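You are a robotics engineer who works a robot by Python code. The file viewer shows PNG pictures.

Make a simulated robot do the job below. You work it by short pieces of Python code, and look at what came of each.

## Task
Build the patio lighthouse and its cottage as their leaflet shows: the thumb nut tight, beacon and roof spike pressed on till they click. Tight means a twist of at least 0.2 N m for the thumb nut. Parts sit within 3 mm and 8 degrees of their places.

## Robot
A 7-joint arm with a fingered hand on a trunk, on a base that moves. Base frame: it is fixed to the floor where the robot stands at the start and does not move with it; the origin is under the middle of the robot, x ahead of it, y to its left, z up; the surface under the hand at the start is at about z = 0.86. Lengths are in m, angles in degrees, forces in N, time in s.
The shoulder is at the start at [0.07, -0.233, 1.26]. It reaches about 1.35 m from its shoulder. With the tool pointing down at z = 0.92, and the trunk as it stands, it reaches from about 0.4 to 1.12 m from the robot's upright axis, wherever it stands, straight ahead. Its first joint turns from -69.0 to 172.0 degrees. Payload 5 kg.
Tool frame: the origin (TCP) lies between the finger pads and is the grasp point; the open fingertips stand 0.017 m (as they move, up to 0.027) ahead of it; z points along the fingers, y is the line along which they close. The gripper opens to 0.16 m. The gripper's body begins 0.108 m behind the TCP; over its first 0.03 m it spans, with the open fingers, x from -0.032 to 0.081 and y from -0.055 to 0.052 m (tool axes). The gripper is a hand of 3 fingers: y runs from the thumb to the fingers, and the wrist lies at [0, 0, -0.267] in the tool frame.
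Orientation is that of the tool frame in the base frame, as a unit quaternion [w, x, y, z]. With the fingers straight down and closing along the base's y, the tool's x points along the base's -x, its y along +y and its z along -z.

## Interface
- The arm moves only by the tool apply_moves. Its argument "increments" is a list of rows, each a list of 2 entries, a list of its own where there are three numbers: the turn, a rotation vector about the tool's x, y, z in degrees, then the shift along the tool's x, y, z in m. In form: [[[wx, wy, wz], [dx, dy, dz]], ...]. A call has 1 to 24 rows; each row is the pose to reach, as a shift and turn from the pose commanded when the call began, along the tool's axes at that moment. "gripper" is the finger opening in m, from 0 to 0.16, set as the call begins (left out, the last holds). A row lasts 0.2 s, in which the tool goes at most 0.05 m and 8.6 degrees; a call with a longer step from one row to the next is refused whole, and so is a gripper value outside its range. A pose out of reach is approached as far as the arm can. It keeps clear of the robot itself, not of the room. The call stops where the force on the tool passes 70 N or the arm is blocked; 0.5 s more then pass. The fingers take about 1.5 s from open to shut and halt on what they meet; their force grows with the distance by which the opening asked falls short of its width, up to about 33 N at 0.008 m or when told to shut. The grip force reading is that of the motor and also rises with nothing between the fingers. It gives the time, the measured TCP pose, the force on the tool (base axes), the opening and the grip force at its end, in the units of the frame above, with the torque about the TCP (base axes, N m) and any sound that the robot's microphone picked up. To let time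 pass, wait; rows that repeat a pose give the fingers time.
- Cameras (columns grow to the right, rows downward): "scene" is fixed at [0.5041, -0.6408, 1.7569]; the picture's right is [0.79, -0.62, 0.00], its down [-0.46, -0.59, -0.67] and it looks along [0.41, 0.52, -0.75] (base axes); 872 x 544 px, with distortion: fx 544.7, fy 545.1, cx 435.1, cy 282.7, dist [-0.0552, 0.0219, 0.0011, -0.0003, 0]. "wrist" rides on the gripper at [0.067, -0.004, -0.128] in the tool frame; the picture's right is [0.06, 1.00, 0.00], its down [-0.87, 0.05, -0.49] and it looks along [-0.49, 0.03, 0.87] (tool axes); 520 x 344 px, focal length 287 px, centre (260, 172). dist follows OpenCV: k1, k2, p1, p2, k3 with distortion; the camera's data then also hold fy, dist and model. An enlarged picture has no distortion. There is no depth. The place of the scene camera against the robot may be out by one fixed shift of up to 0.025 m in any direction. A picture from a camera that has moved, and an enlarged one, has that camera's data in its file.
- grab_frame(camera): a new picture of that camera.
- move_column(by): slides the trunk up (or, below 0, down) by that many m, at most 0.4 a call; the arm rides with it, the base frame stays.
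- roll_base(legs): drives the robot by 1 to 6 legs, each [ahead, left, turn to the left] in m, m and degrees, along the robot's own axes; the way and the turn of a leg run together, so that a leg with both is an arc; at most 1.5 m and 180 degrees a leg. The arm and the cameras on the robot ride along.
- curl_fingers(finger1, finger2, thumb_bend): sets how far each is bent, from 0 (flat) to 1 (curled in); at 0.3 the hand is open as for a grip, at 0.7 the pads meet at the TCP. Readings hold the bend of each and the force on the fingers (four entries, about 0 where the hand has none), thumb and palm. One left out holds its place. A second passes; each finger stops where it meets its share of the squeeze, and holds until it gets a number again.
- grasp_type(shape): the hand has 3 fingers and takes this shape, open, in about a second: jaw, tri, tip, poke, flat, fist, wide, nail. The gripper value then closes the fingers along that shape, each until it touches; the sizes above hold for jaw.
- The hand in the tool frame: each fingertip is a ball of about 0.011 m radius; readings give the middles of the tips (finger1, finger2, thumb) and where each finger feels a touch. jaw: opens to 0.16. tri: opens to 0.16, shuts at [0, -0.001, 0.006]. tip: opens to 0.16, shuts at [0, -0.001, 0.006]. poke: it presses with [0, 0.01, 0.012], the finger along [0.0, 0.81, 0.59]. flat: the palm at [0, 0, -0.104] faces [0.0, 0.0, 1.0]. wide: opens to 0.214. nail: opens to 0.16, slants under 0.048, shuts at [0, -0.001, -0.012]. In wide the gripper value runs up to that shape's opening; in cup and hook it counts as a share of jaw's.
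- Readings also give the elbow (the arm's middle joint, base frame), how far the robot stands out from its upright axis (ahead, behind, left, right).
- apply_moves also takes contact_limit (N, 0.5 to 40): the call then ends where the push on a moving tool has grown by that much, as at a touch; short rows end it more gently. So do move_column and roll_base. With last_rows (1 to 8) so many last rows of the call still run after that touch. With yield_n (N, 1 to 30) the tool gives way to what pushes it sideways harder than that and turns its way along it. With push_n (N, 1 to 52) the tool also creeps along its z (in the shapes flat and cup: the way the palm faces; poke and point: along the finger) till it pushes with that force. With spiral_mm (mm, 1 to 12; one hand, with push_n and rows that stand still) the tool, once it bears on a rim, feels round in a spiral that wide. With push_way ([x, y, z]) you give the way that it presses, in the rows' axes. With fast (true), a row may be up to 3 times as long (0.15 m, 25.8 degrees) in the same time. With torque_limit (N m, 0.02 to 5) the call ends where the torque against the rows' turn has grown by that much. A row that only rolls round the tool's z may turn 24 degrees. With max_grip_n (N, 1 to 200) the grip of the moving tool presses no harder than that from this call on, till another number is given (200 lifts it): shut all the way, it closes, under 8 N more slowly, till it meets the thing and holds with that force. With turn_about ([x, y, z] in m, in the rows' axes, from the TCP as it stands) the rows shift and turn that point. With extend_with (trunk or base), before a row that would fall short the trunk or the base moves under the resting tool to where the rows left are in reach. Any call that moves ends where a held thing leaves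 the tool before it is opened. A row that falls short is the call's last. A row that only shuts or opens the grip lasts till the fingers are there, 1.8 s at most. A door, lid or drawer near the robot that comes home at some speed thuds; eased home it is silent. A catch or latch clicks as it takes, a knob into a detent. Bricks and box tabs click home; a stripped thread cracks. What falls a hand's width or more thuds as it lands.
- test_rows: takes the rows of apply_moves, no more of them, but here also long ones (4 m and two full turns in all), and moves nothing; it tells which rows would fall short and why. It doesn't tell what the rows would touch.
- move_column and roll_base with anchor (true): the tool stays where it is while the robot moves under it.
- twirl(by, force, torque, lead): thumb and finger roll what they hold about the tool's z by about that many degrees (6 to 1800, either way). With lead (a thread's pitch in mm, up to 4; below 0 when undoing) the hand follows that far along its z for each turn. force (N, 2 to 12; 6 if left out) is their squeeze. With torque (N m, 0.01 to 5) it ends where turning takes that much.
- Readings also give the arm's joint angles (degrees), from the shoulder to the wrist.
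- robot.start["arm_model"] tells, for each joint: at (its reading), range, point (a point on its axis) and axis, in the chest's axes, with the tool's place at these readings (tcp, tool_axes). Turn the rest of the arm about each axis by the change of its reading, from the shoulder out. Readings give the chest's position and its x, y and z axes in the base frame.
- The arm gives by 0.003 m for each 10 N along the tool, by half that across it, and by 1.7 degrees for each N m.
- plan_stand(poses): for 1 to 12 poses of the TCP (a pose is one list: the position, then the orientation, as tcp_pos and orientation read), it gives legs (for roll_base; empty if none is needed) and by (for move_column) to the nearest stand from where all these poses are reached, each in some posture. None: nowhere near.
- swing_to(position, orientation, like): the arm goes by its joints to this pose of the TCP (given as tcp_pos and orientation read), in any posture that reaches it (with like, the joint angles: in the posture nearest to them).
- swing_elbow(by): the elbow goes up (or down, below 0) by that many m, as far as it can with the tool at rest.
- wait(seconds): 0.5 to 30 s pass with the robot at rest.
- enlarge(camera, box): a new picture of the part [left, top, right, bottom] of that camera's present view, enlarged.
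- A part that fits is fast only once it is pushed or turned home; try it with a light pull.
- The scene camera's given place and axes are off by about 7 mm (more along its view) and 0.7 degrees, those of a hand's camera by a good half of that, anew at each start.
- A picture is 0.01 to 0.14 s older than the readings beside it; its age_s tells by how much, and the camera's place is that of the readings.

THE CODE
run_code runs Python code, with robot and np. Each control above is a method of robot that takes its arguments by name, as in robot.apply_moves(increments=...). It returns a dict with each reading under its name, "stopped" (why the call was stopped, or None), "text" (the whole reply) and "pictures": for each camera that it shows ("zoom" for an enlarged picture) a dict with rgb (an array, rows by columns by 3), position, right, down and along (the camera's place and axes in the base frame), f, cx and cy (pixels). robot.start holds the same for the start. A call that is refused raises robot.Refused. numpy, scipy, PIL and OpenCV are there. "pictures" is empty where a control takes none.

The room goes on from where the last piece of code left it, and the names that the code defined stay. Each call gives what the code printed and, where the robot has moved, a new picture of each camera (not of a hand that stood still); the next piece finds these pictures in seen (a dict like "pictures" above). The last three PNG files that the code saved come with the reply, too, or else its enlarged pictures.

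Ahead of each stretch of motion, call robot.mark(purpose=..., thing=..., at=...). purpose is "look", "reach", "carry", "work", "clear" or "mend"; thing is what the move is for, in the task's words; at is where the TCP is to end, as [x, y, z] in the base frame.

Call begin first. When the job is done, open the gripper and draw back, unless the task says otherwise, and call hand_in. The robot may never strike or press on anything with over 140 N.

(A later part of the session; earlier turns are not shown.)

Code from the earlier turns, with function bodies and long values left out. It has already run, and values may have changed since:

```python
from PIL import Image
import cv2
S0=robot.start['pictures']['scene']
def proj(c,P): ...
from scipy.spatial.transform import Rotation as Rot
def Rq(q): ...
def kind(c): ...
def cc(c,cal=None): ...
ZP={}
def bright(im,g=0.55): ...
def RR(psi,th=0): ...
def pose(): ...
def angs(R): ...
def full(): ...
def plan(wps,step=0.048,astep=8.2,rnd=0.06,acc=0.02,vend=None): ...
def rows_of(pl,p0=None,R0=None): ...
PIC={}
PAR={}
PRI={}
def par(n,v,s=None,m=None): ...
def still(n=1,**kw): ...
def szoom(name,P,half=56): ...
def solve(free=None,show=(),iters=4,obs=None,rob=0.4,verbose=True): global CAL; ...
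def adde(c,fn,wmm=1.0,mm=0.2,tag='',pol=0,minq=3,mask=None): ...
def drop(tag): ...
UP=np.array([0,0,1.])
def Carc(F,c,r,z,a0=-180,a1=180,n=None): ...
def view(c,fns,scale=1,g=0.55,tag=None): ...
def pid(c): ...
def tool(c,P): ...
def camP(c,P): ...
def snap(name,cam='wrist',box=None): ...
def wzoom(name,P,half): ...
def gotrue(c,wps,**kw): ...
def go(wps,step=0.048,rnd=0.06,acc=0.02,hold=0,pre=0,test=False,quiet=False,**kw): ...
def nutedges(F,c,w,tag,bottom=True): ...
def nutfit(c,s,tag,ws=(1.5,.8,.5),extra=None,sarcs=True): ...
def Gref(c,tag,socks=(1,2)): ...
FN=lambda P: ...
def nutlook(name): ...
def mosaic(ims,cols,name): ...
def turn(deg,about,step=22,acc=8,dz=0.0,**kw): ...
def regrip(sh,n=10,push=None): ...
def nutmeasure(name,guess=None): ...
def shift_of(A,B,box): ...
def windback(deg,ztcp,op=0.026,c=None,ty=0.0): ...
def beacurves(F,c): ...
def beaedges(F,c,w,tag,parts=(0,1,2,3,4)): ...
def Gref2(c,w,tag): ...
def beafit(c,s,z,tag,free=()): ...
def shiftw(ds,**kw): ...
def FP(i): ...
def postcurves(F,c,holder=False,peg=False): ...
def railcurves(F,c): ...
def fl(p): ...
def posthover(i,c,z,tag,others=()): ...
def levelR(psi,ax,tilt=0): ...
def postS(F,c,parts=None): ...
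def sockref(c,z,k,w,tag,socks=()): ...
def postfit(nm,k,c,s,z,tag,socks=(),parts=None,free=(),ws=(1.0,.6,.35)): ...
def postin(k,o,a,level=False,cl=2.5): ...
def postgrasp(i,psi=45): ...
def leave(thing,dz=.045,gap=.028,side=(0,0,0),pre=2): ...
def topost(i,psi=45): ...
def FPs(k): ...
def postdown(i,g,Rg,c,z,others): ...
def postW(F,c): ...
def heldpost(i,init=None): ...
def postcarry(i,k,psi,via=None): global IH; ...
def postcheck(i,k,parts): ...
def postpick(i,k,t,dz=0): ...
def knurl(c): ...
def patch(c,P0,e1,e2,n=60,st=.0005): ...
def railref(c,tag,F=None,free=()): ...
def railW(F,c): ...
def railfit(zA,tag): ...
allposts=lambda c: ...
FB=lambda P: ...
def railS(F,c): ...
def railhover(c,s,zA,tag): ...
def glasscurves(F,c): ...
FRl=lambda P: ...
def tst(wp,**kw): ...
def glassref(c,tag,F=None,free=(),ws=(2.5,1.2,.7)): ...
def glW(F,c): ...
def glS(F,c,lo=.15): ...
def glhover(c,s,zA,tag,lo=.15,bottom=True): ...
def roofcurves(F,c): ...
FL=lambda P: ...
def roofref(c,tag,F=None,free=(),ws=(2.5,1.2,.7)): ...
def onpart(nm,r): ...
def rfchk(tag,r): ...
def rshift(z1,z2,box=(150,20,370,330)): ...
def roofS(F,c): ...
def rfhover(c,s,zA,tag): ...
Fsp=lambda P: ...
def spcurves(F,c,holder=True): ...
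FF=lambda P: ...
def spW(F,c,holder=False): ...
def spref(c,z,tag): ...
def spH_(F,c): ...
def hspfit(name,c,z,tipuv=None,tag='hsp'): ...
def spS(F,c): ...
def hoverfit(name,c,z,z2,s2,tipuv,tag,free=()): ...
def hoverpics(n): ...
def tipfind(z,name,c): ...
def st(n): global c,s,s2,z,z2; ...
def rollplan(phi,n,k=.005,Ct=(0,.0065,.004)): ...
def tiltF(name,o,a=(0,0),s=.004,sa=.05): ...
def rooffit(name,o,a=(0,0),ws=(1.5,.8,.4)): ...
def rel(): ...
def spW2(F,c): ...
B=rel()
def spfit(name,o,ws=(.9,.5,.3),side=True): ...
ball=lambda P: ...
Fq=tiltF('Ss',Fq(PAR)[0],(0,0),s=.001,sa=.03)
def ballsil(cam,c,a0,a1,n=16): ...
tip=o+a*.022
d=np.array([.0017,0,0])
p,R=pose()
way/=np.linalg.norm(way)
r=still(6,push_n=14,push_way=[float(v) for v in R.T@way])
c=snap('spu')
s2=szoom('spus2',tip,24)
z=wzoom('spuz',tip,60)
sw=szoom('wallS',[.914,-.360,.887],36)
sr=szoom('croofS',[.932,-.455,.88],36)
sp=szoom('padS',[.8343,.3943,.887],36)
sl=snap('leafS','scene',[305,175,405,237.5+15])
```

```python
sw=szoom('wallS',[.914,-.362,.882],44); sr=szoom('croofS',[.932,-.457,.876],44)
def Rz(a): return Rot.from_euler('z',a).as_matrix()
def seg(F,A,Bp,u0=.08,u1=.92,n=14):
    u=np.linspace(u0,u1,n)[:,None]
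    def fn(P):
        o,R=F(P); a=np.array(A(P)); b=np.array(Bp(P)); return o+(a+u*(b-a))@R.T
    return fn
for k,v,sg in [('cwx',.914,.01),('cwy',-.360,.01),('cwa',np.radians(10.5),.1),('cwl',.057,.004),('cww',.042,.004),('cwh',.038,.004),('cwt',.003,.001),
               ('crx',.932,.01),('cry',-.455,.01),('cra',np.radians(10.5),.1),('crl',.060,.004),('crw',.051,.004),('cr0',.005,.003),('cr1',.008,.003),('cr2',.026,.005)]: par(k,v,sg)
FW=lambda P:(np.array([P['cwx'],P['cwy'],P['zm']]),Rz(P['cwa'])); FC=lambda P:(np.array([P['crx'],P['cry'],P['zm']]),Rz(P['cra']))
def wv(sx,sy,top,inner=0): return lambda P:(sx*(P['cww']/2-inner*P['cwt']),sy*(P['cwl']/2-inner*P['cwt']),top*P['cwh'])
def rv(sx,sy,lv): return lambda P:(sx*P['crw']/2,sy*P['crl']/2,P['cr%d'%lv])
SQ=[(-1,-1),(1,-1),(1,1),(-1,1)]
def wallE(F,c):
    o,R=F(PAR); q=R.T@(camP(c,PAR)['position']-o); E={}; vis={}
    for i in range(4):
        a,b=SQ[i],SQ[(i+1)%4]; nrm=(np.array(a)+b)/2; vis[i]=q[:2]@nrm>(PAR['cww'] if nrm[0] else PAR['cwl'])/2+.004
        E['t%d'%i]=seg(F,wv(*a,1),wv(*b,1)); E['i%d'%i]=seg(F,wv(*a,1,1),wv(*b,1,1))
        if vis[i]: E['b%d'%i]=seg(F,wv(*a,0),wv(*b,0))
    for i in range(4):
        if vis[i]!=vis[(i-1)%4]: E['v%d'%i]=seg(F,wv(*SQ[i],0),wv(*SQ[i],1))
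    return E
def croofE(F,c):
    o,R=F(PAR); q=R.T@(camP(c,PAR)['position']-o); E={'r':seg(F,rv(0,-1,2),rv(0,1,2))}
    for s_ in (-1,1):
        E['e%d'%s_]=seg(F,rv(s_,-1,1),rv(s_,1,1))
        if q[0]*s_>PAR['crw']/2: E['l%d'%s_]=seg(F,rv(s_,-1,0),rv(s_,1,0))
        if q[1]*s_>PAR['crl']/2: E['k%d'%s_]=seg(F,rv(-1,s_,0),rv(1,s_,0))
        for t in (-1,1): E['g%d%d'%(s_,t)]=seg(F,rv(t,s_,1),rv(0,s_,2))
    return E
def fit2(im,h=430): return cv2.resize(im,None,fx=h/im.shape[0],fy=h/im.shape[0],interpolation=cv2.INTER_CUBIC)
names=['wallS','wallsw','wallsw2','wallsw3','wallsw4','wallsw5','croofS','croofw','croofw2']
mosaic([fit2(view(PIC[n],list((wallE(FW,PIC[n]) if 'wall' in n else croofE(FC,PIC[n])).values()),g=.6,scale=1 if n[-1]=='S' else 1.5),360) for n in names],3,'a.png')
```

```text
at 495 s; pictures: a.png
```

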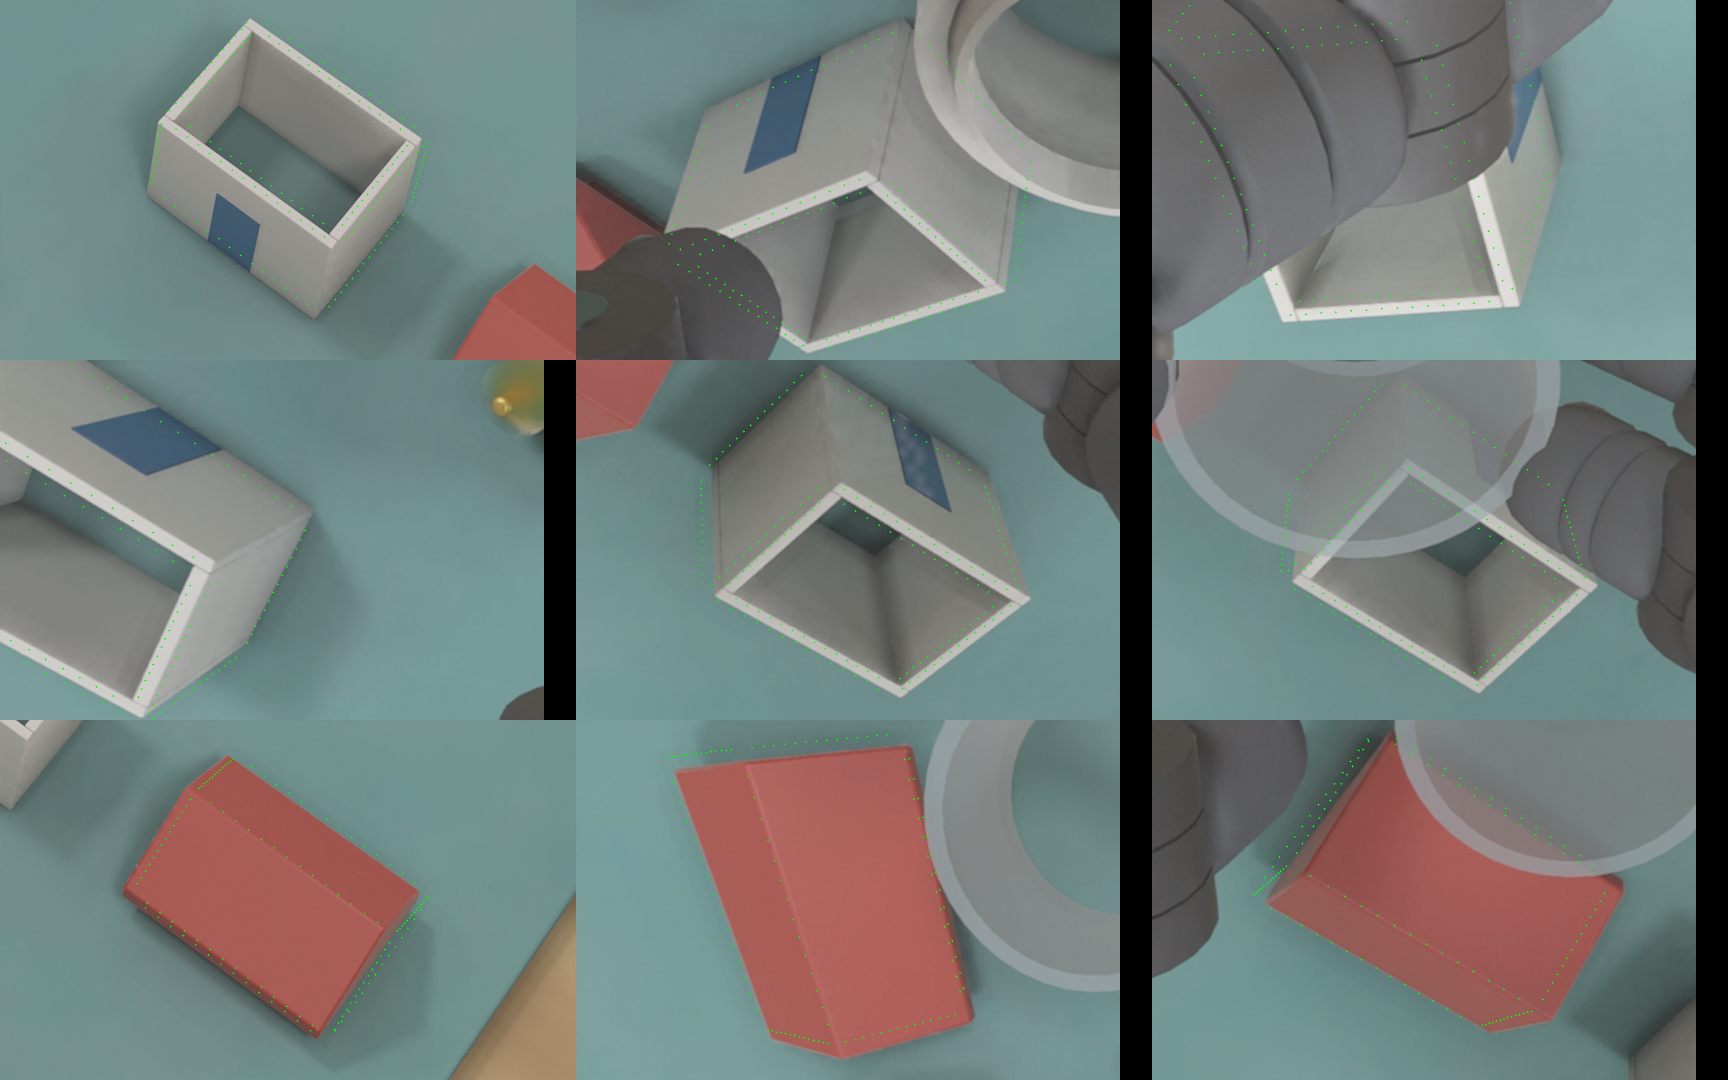

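```python
PAR['cwx']-=.0012; PAR['cwy']+=.001; PAR['cry']+=.0028; PAR['crx']-=.0012
skip={'wallsw':['t0','i0','t3','v0','v2','b2'],'wallsw5':['b3','b0','v1','v3','t0','t3'],'croofw2':['e-1','l-1']}
def boxfit(lst,ws,free,tag):
    for w in ws:
        drop(tag)
        for n,E,F in lst:
            cam=PIC[n]
            for k,f in E(F,cam).items():
                if k in skip.get(n,[]): continue
                ww=min(w,1.3) if (k[0] in 'ti' or k[0] in 'elk') else w
                adde(cam,f,ww,tag=tag+n+k,minq=2)
        solve(free=free,show=free if w==ws[-1] else (),verbose=w==ws[-1])
boxfit([(n,wallE,FW) for n in ['wallS','wallsw','wallsw3','wallsw4','wallsw5']],(1.6,1.2,.8,.5),['cw'],'cw')
boxfit([(n,croofE,FC) for n in ['croofS','croofw','croofw2']],(2,1.2,.8,.5),['cr'],'cr')
names=['wallS','wallsw','wallsw3','wallsw4','croofS','croofw','croofw2']
mosaic([fit2(view(PIC[n],list((wallE(FW,PIC[n]) if 'wall' in n else croofE(FC,PIC[n])).values()),g=.6,scale=1 if n[-1]=='S' else 1.5),360) for n in names],3,'a.png')
print(np.degrees([PAR['cwa'],PAR['cra']]))
```

```text
bad: cwwallsw3i1:0.40 cwwallsw3t3:0.42
cwx=0.9114(0.0) cwy=-0.3601(0.0) cwa=0.1845(1.9) cwl=0.0558(0.1) cww=0.0417(0.1) cwh=0.0399(0.1) cwt=0.0028(0.0)
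bad: crcroofw2g-11:0.41
crx=0.9287(0.2) cry=-0.4536(0.1) cra=0.1815(2.0) crl=0.0596(0.1) crw=0.0499(0.1) cr0=0.0078(0.4) cr1=0.0121(0.3) cr2=0.0311(0.3)
[10.5708 10.4013]
at 495 s; pictures: a.png
```

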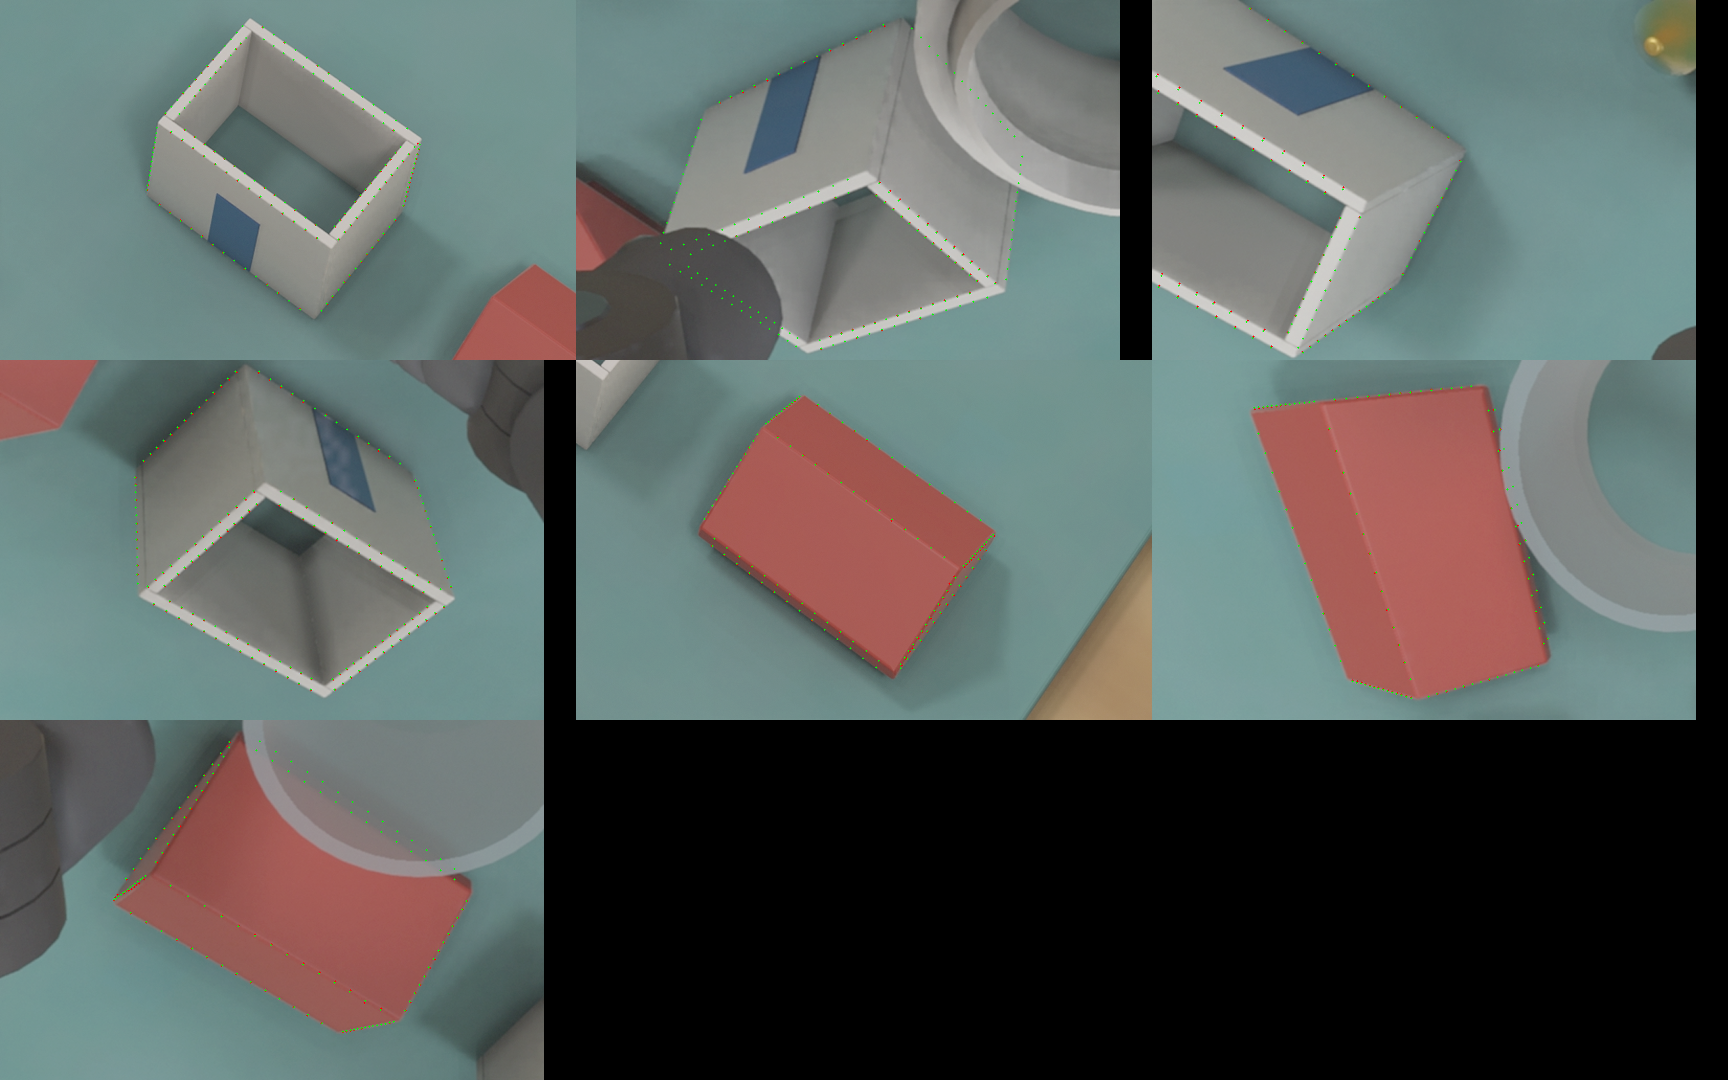

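```python
print([(k,v['rgb'].shape,round(v['f'])) for k,v in PIC.items() if kind(v)=='scene' and v['f']<1500])
print(robot.start['tcp_pos'],robot.start['orientation'])
am=robot.start['arm_model']; print(am)
im=bright(S0['rgb'],.7).copy(); p0=np.array(robot.start['tcp_pos']); R0=Rq(robot.start['orientation']); C=cc(S0)
for zz,rr in [(0,.005),(-.108,.035),(-.167,.045),(-.2,.045),(-.267,.065)]:
    t=np.linspace(0,2*np.pi,60); X=p0+np.stack([rr*np.cos(t),rr*np.sin(t),zz+0*t],1)@R0.T
    for u,v in proj(C,X):
        if abs(u)<3000 and abs(v)<3000: cv2.circle(im,(int(u),int(v)),1,(0,255,0),-1)
Image.fromarray(cv2.resize(im,None,fx=1.5,fy=1.5)).save('a.png')
```

```text
[]
[0.609, 0.3323, 1.1316] [-0.001, 0.0, 1.0, 0.0]
{'at': [117.38, -10.13, -93.18, 85.97, -83.71, 27.24, 96.86], 'range': [[-66.0, 170.0], [-23.0, 147.0], [-147.0, 147.0], [2.0, 144.0], [-84.0, 84.0], [-115.0, 115.0], [-172.0, 172.0]], 'point': [[0.0644, -0.1451, 0.0009], [0.0644, -0.233, 0.0009], [0.2113, -0.2034, 0.0778], [0.5493, -0.0972, 0.2524], [0.5535, 0.3279, 0.2282], [0.5969, 0.3331, 0.1448], [0.5974, 0.3331, 0.0898]], 'axis': [[0.0, -1.0, 0.0002], [0.4639, -0.0001, -0.8859], [0.8721, 0.1759, 0.4566], [-0.4718, 0.0547, 0.88], [0.8791, 0.1064, 0.4647], [-0.1196, 0.9928, -0.0012], [0.0079, -0.0003, -1.0]], 'slides': [False, False, False, False, False, False, False], 'tcp': [0.599, 0.333, -0.122], 'tool_axes': [[-1.0, -0.0002, -0.0079], [-0.0002, 1.0, -0.0003], [0.0079, -0.0003, -1.0]]}
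at 495 s; pictures: a.png
```

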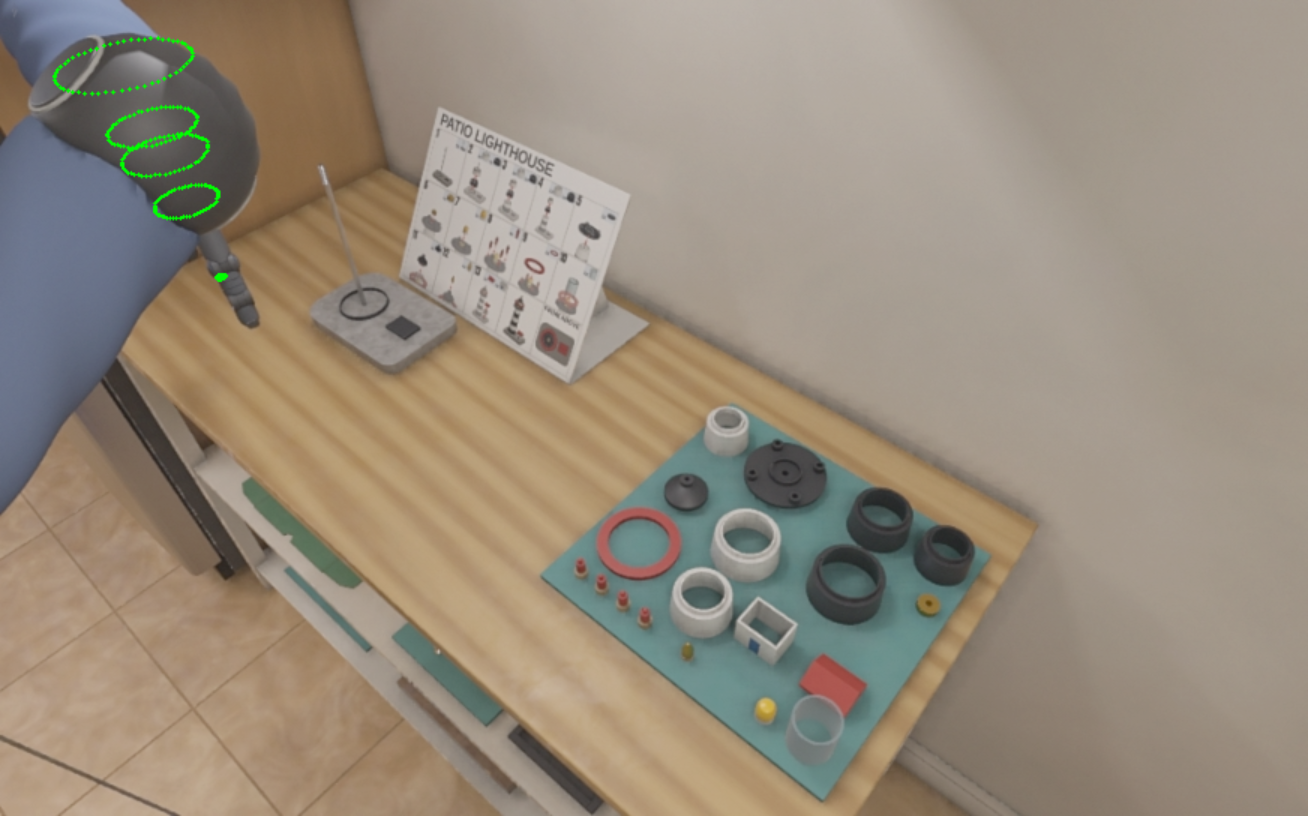

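```python
Rg=RR(90+np.degrees(PAR['cwa']),18); gp=np.array([PAR['cwx'],PAR['cwy'],PAR['zm']+.024]); tg=gp-Rg@np.array([0,0,.009])
Rp=RR(90+PAR['pada'],18); tp=np.array([PAR['padx'],PAR['pady'],PAR['zb']+.024])-Rp@np.array([0,0,.009])
hv=tg+[0,-.004,.05]; p,R=pose(); print(tg,tp)
wp=[(p+[0,-.0,.02],R),((.85,.38,1.27),None),((.885,-.05,1.08),None),(hv+[0,.04,.03],Rg),(hv,Rg)]
print(tst(wp,acc=.025))
pl=plan(wp,step=.0497,acc=.025)[::3]+[(hv,Rg),(tg,Rg),(tg+[0,0,.06],Rg),(np.array([.87,0,1.0]),Rg),(tp+[0,-.04,.04],Rp),(tp,Rp)]
print(robot.test_rows(increments=rows_of(pl))['text'][:600])
```

```text
[ 0.9119 -0.3628  0.9013] [0.8349 0.3916 0.9168]
(21, 'every row is in reach')
every row is in reach
fingertips at the last pose, as now bent (base frame): [[0.821, 0.374, 0.901], [0.831, 0.405, 0.914], [0.922, 0.412, 0.909]]
at 495 s; pictures: scene, wrist
```

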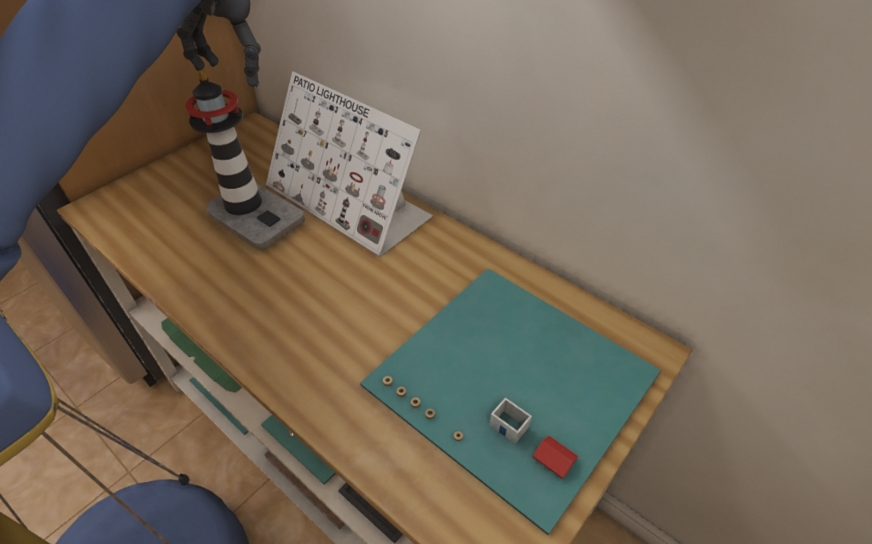

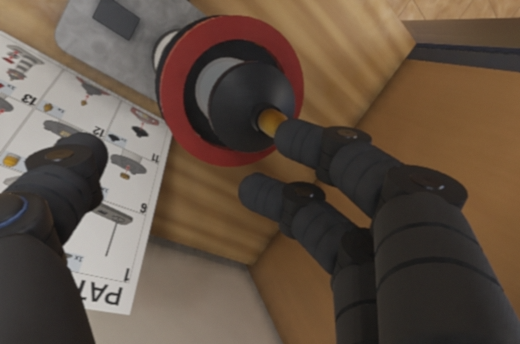

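```python
p,R=pose(); robot.mark(purpose='clear',thing='roof spike',at=fl(p+[0,0,.018]))
r=shiftw([[0,0,.003],[0,0,.009],[0,0,.018]])
sa=szoom('spdone',tip+[0,0,-.012],24)
robot.mark(purpose='reach',thing='cottage walls',at=fl(tg))
wp=[((.85,.38,1.272),None),((.885,-.05,1.08),None),(hv+[0,.04,.03],Rg),(hv,Rg)]
r=go(wp,step=.0497,acc=.025,gripper=.058); print(r['fingertips'],r['shape'])
c=snap('wh'); z=wzoom('whz',gp,110); zr=wzoom('whr',[PAR['crx'],PAR['cry'],.88],110); s=szoom('towerA',[.811,.493,1.18],56)
mosaic([view(z,list(wallE(FW,z).values()),scale=1.65,g=.6),view(zr,list(croofE(FC,zr).values()),scale=1.65,g=.6),view(sa,spcurves(Fq,sa,False),g=.6),bright(s['rgb'],.6)],2,'a.png')
```

```text
t 496.2 p [0.8371, 0.4923, 1.2541] ytr [ 44.63  -3.88 -20.9 ] F [-0.1, -0.3, 0.3] M [0.01, 0.03, 0.01] gap 0.0916 gf 0.1 q [123.6, 6.8, -111.4, 82.3, -61.7, 52.8, 50.1]
t 501.4 p [0.9137, -0.367, 0.9538] ytr [100.59  17.97   0.03] F [-0.6, -0.3, 0.3] M [-0.04, -0.01, -0.03] gap 0.0575 gf 0.1 q [117.8, 76.1, -129.0, 88.7, -74.3, 23.8, -77.5]
[[0.0152, 0.0389, 0.0063], [-0.0155, 0.0387, 0.0059], [-0.0012, -0.0411, 0.0053]] jaw
at 501 s; pictures: scene, wrist, a.png
```

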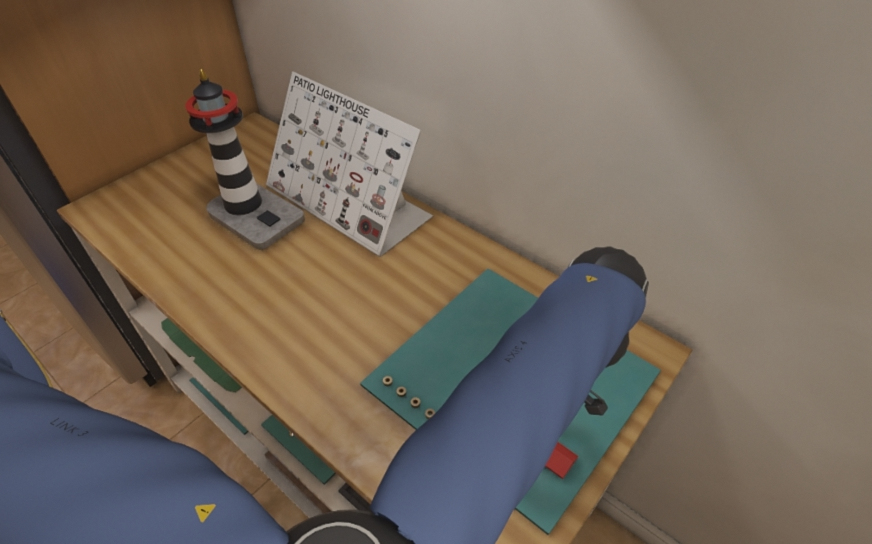

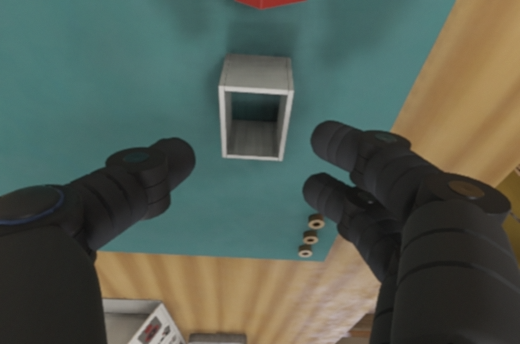

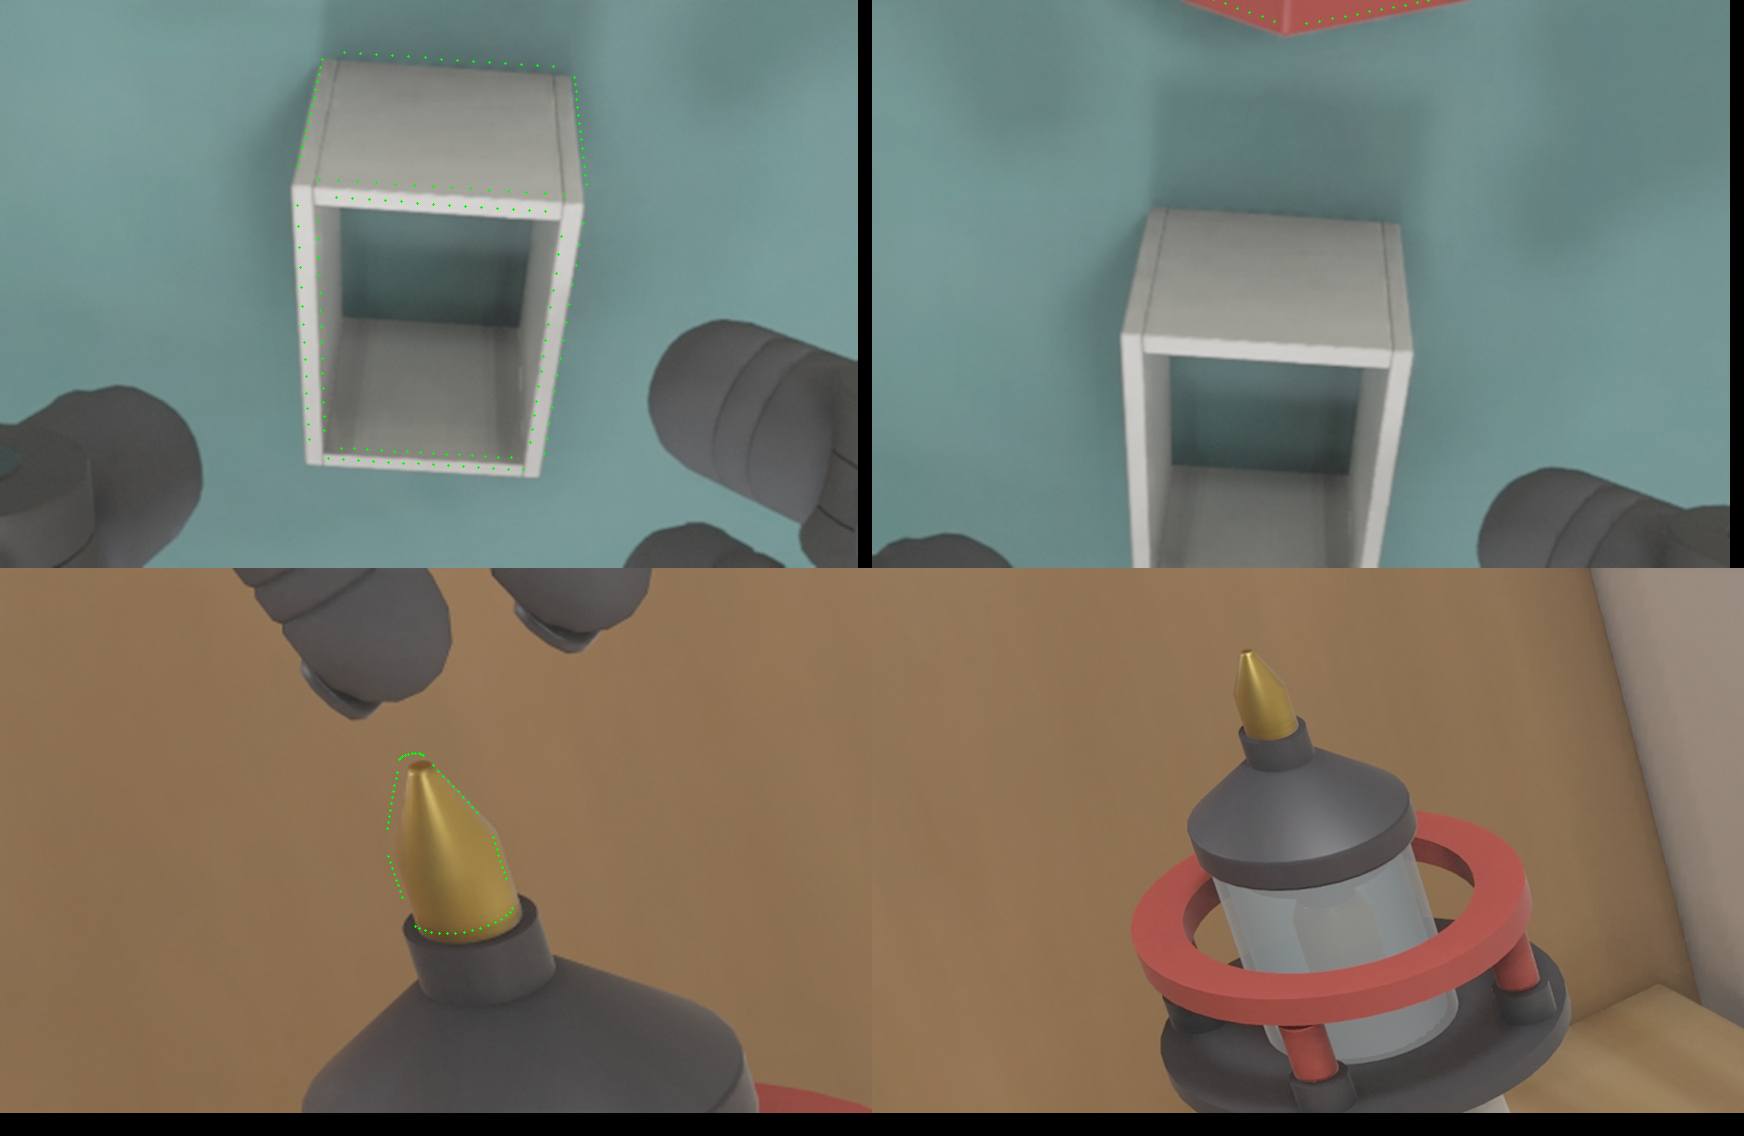

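```python
for i in range(3): PRI[pid(c)+str(i)]=(0,.002)
boxfit([('whz',wallE,FW)],(1.6,1.2,.8,.5),[pid(c)],'wh')
Image.fromarray(view(z,list(wallE(FW,z).values()),scale=1.65,g=.6)).save('a.png')
tg=gp-Rg@np.array([0,-.001,.006]); print(tool(c,PAR)[0]-pose()[0])
r=gotrue(c,[(tg,Rg)],step=.02,acc=.012)
c=snap('wg'); z=wzoom('wgz',gp,130)
for i in range(3): PRI[pid(c)+str(i)]=(0,.002)
Image.fromarray(view(z,list(wallE(FW,z).values()),scale=1.65,g=.6)).save('b.png')
```

```text
bad: 
q146_0=-0.0003(0.1) q146_1=-0.0010(0.2) q146_2=-0.0009(0.2) q146_3=-0.0003(1.1) q146_4=-0.0001(1.2) q146_5=-0.0000(1.1)
[-0.0015 -0.0009 -0.0015]
t 502.9 p [0.9108, -0.3604, 0.8994] ytr [100.59  17.97   0.03] F [-0.8, -0.5, 0.3] M [-0.05, 0.0, -0.01] gap 0.0575 gf 0.1 q [109.9, 76.0, -125.6, 88.5, -69.8, 22.2, -76.9]
at 503 s; pictures: scene, wrist, a.png, b.png
```

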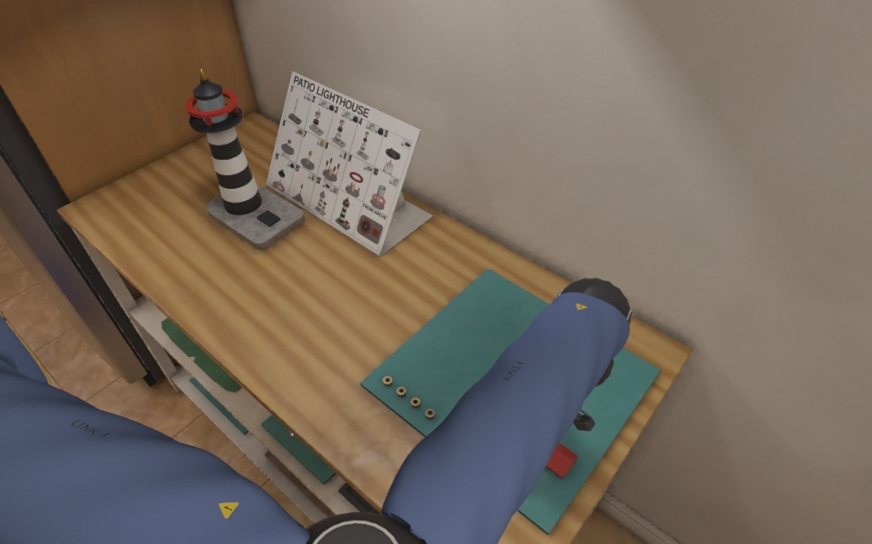

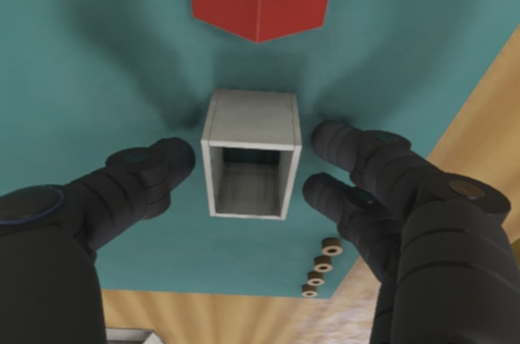

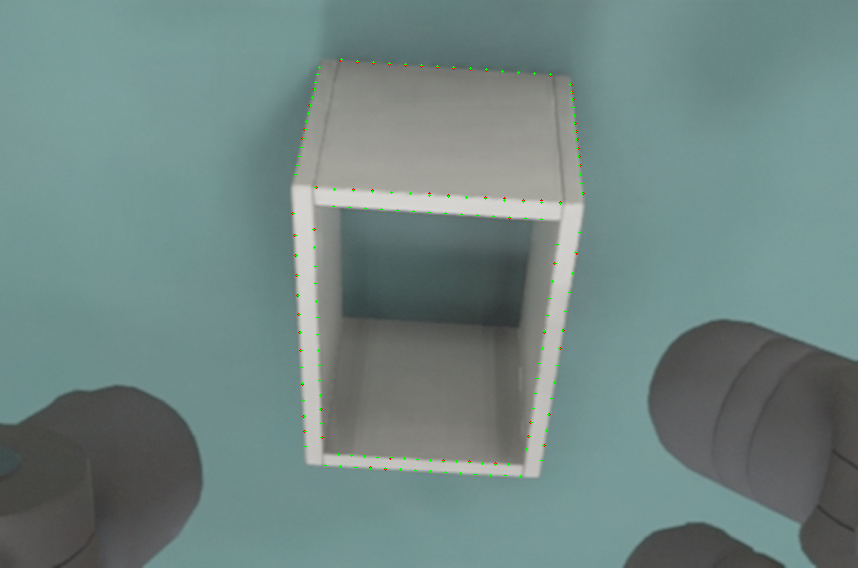

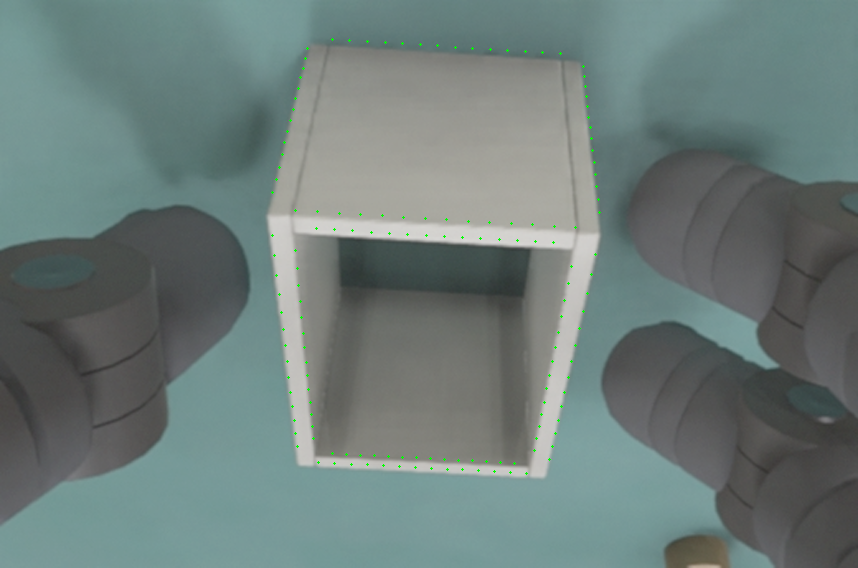

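```python
zr=wzoom('wgr',[PAR['crx'],PAR['cry']+.03,.885],80)
boxfit([('wgz',wallE,FW)],(1.6,1.2,.8,.5),[pid(c)],'wg')
p,R=tool(c,PAR); print('grip point in tool',R.T@(gp-p))
r=still(1,gripper=0.0,max_grip_n=10); print(r['fingertips'],r['finger forces'])
c=snap('wc'); z=wzoom('wcz',gp,130)
mosaic([view(z,list(wallE(FW,z).values()),scale=1.65,g=.6),view(zr,list(croofE(FC,zr).values()),scale=1.65,g=.6)],2,'a.png')
```

```text
bad: 
q147_0=0.0000(0.1) q147_1=-0.0009(0.2) q147_2=-0.0002(0.2) q147_3=-0.0004(1.1) q147_4=-0.0001(1.2) q147_5=-0.0000(1.1)
grip point in tool [ 0.0007 -0.0013  0.0067]
t 504.4 p [0.9109, -0.3605, 0.8992] ytr [100.59  17.97   0.03] F [0.6, 0.0, 0.5] M [0.05, 0.01, -0.02] gap 0.0378 gf 10.0 q [109.9, 76.0, -125.6, 88.5, -69.8, 22.2, -76.9]
   | mean force: [0.17, 0.17, 0.09]
   | touch: [[0.0155, 0.0214, 0.0062], [-0.0151, 0.0205, 0.0062], [0.0008, -0.0215, 0.0051]]
[[0.0153, 0.0303, 0.007], [-0.0153, 0.0299, 0.0056], [-0.0005, -0.0302, 0.0053]] [4.5, 4.5, 0.0, 0.0, 9.0, 0.0]
at 504 s; pictures: scene, wrist, a.png
```

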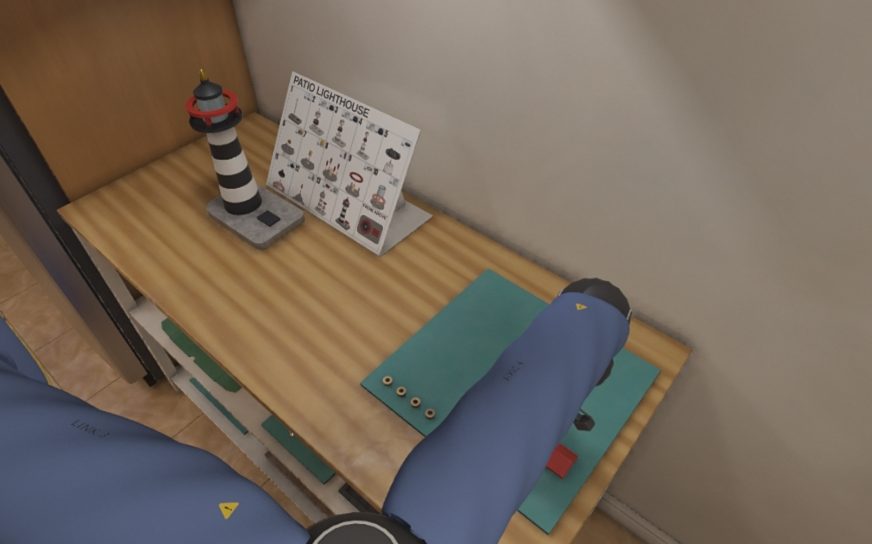

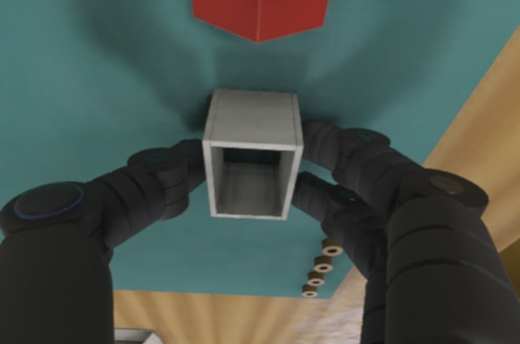

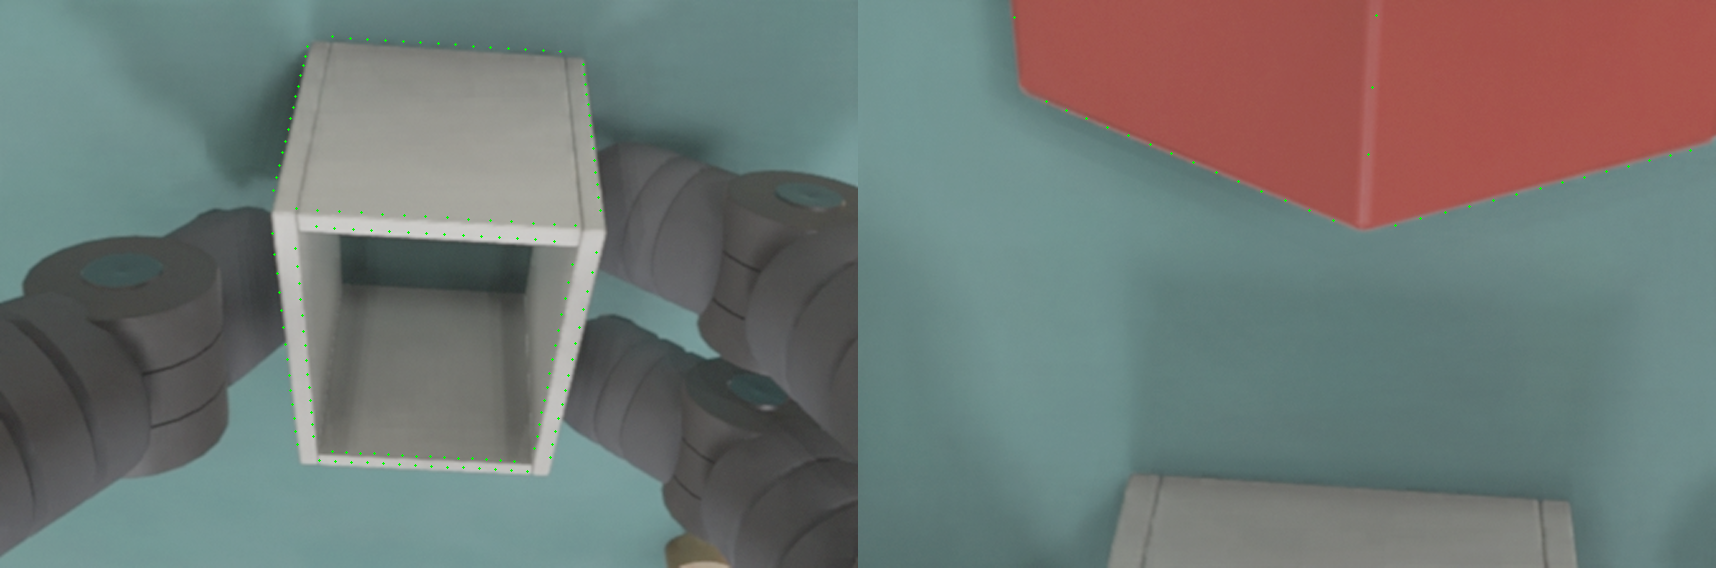

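```python
NOM={}
def new6(name,o,Rn,s=.002,sa=.03):
    NOM[name]=Rn
    for k,v in zip('xyz',o): par(name+k,v,s)
    for k in 'abc': par(name+k,0.,sa)
def get6(name,P=None):
    P=PAR if P is None else P
    return np.array([P[name+k] for k in 'xyz']),Rot.from_rotvec([P[name+k] for k in 'abc']).as_matrix()@NOM[name]
def held6(name,c):
    def F(P):
        p,R=tool(c,P); o,Q=get6(name,P); return p+R@o,R@Q
    return F
p,R=tool(PIC['wg'],PAR); o,Q=FW(PAR); new6('hw1',R.T@(o-p),R.T@Q)
boxfit([('wcz',wallE,held6('hw1',c))],(1.2,.8,.5),['hw1'],'hw1')
oh,Qh=get6('hw1'); Qp=Rz(np.radians(PAR['pada'])); Rp=Qp@Qh.T; seat=np.array([PAR['padx'],PAR['pady'],PAR['zb']]); tp=seat-Rp@oh; print(angs(Rp),tp)
robot.mark(purpose='carry',thing='cottage walls',at=fl(tp))
p,R=pose(); hv=tp+[0,0,.017]
wp=[(p+[0,.004,.05],R),((.875,0,.975),None),(hv+[.008,-.05,.022],Rp),(hv,Rp,.02)]
print(tst(wp,acc=.02))
r=go(wp,step=.0497,acc=.02,rnd=.05); print(r['fingertips'],r['finger forces'],r.get('elbow'))
c=snap('wp'); z=wzoom('wpz',seat+[0,0,.03],130); s=szoom('wps',seat+[0,0,.025],44); sf=snap('wpf','scene',[130,0,400,270*544/872+100])
new6('hw2',oh,Qh,s=.001,sa=.015); F=held6('hw2',c)
FP=lambda P:(np.array([P['padx'],P['pady'],P['zb']]),Rz(np.radians(P['pada'])))
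def pv(sx,sy,top): return lambda P:(sx*P['padw']/2,sy*P['padl']/2,top*P['padh'])
padE=[seg(FP,pv(*SQ[i],1),pv(*SQ[(i+1)%4],1)) for i in range(4)]
mosaic([view(z,list(wallE(F,z).values())+padE,scale=1.65,g=.6),view(s,list(wallE(F,s).values())+padE,g=.6),bright(sf['rgb'],.6)],2,'a.png')
```

```text
bad: 
hw1x=0.0082(0.2) hw1y=-0.0010(0.2) hw1z=0.0291(0.2) hw1a=0.0059(5.7) hw1b=-0.0012(2.7) hw1c=-0.0005(2.9)
[103.03  17.81  -0.37] [0.8338 0.393  0.9144]
(20, 'every row is in reach')
t 508.9 p [0.8335, 0.3923, 0.9319] ytr [103.07  17.83  -0.5 ] F [-0.2, 0.7, -0.5] M [0.01, 0.0, -0.01] gap 0.0376 gf 10.4 q [98.8, 22.0, -108.8, 103.7, -55.7, 7.7, -9.2]
   | touch: [[0.0163, 0.0209, 0.0067], [-0.0146, 0.0209, 0.0057], [0.0002, -0.0208, 0.0051]]
[[0.0153, 0.0303, 0.007], [-0.0153, 0.0299, 0.0056], [-0.0005, -0.0302, 0.0053]] [4.3, 4.4, 0.0, 0.0, 8.7, 0.0] [0.8087, -0.1216, 1.4008]
at 509 s; pictures: scene, wrist, a.png
```

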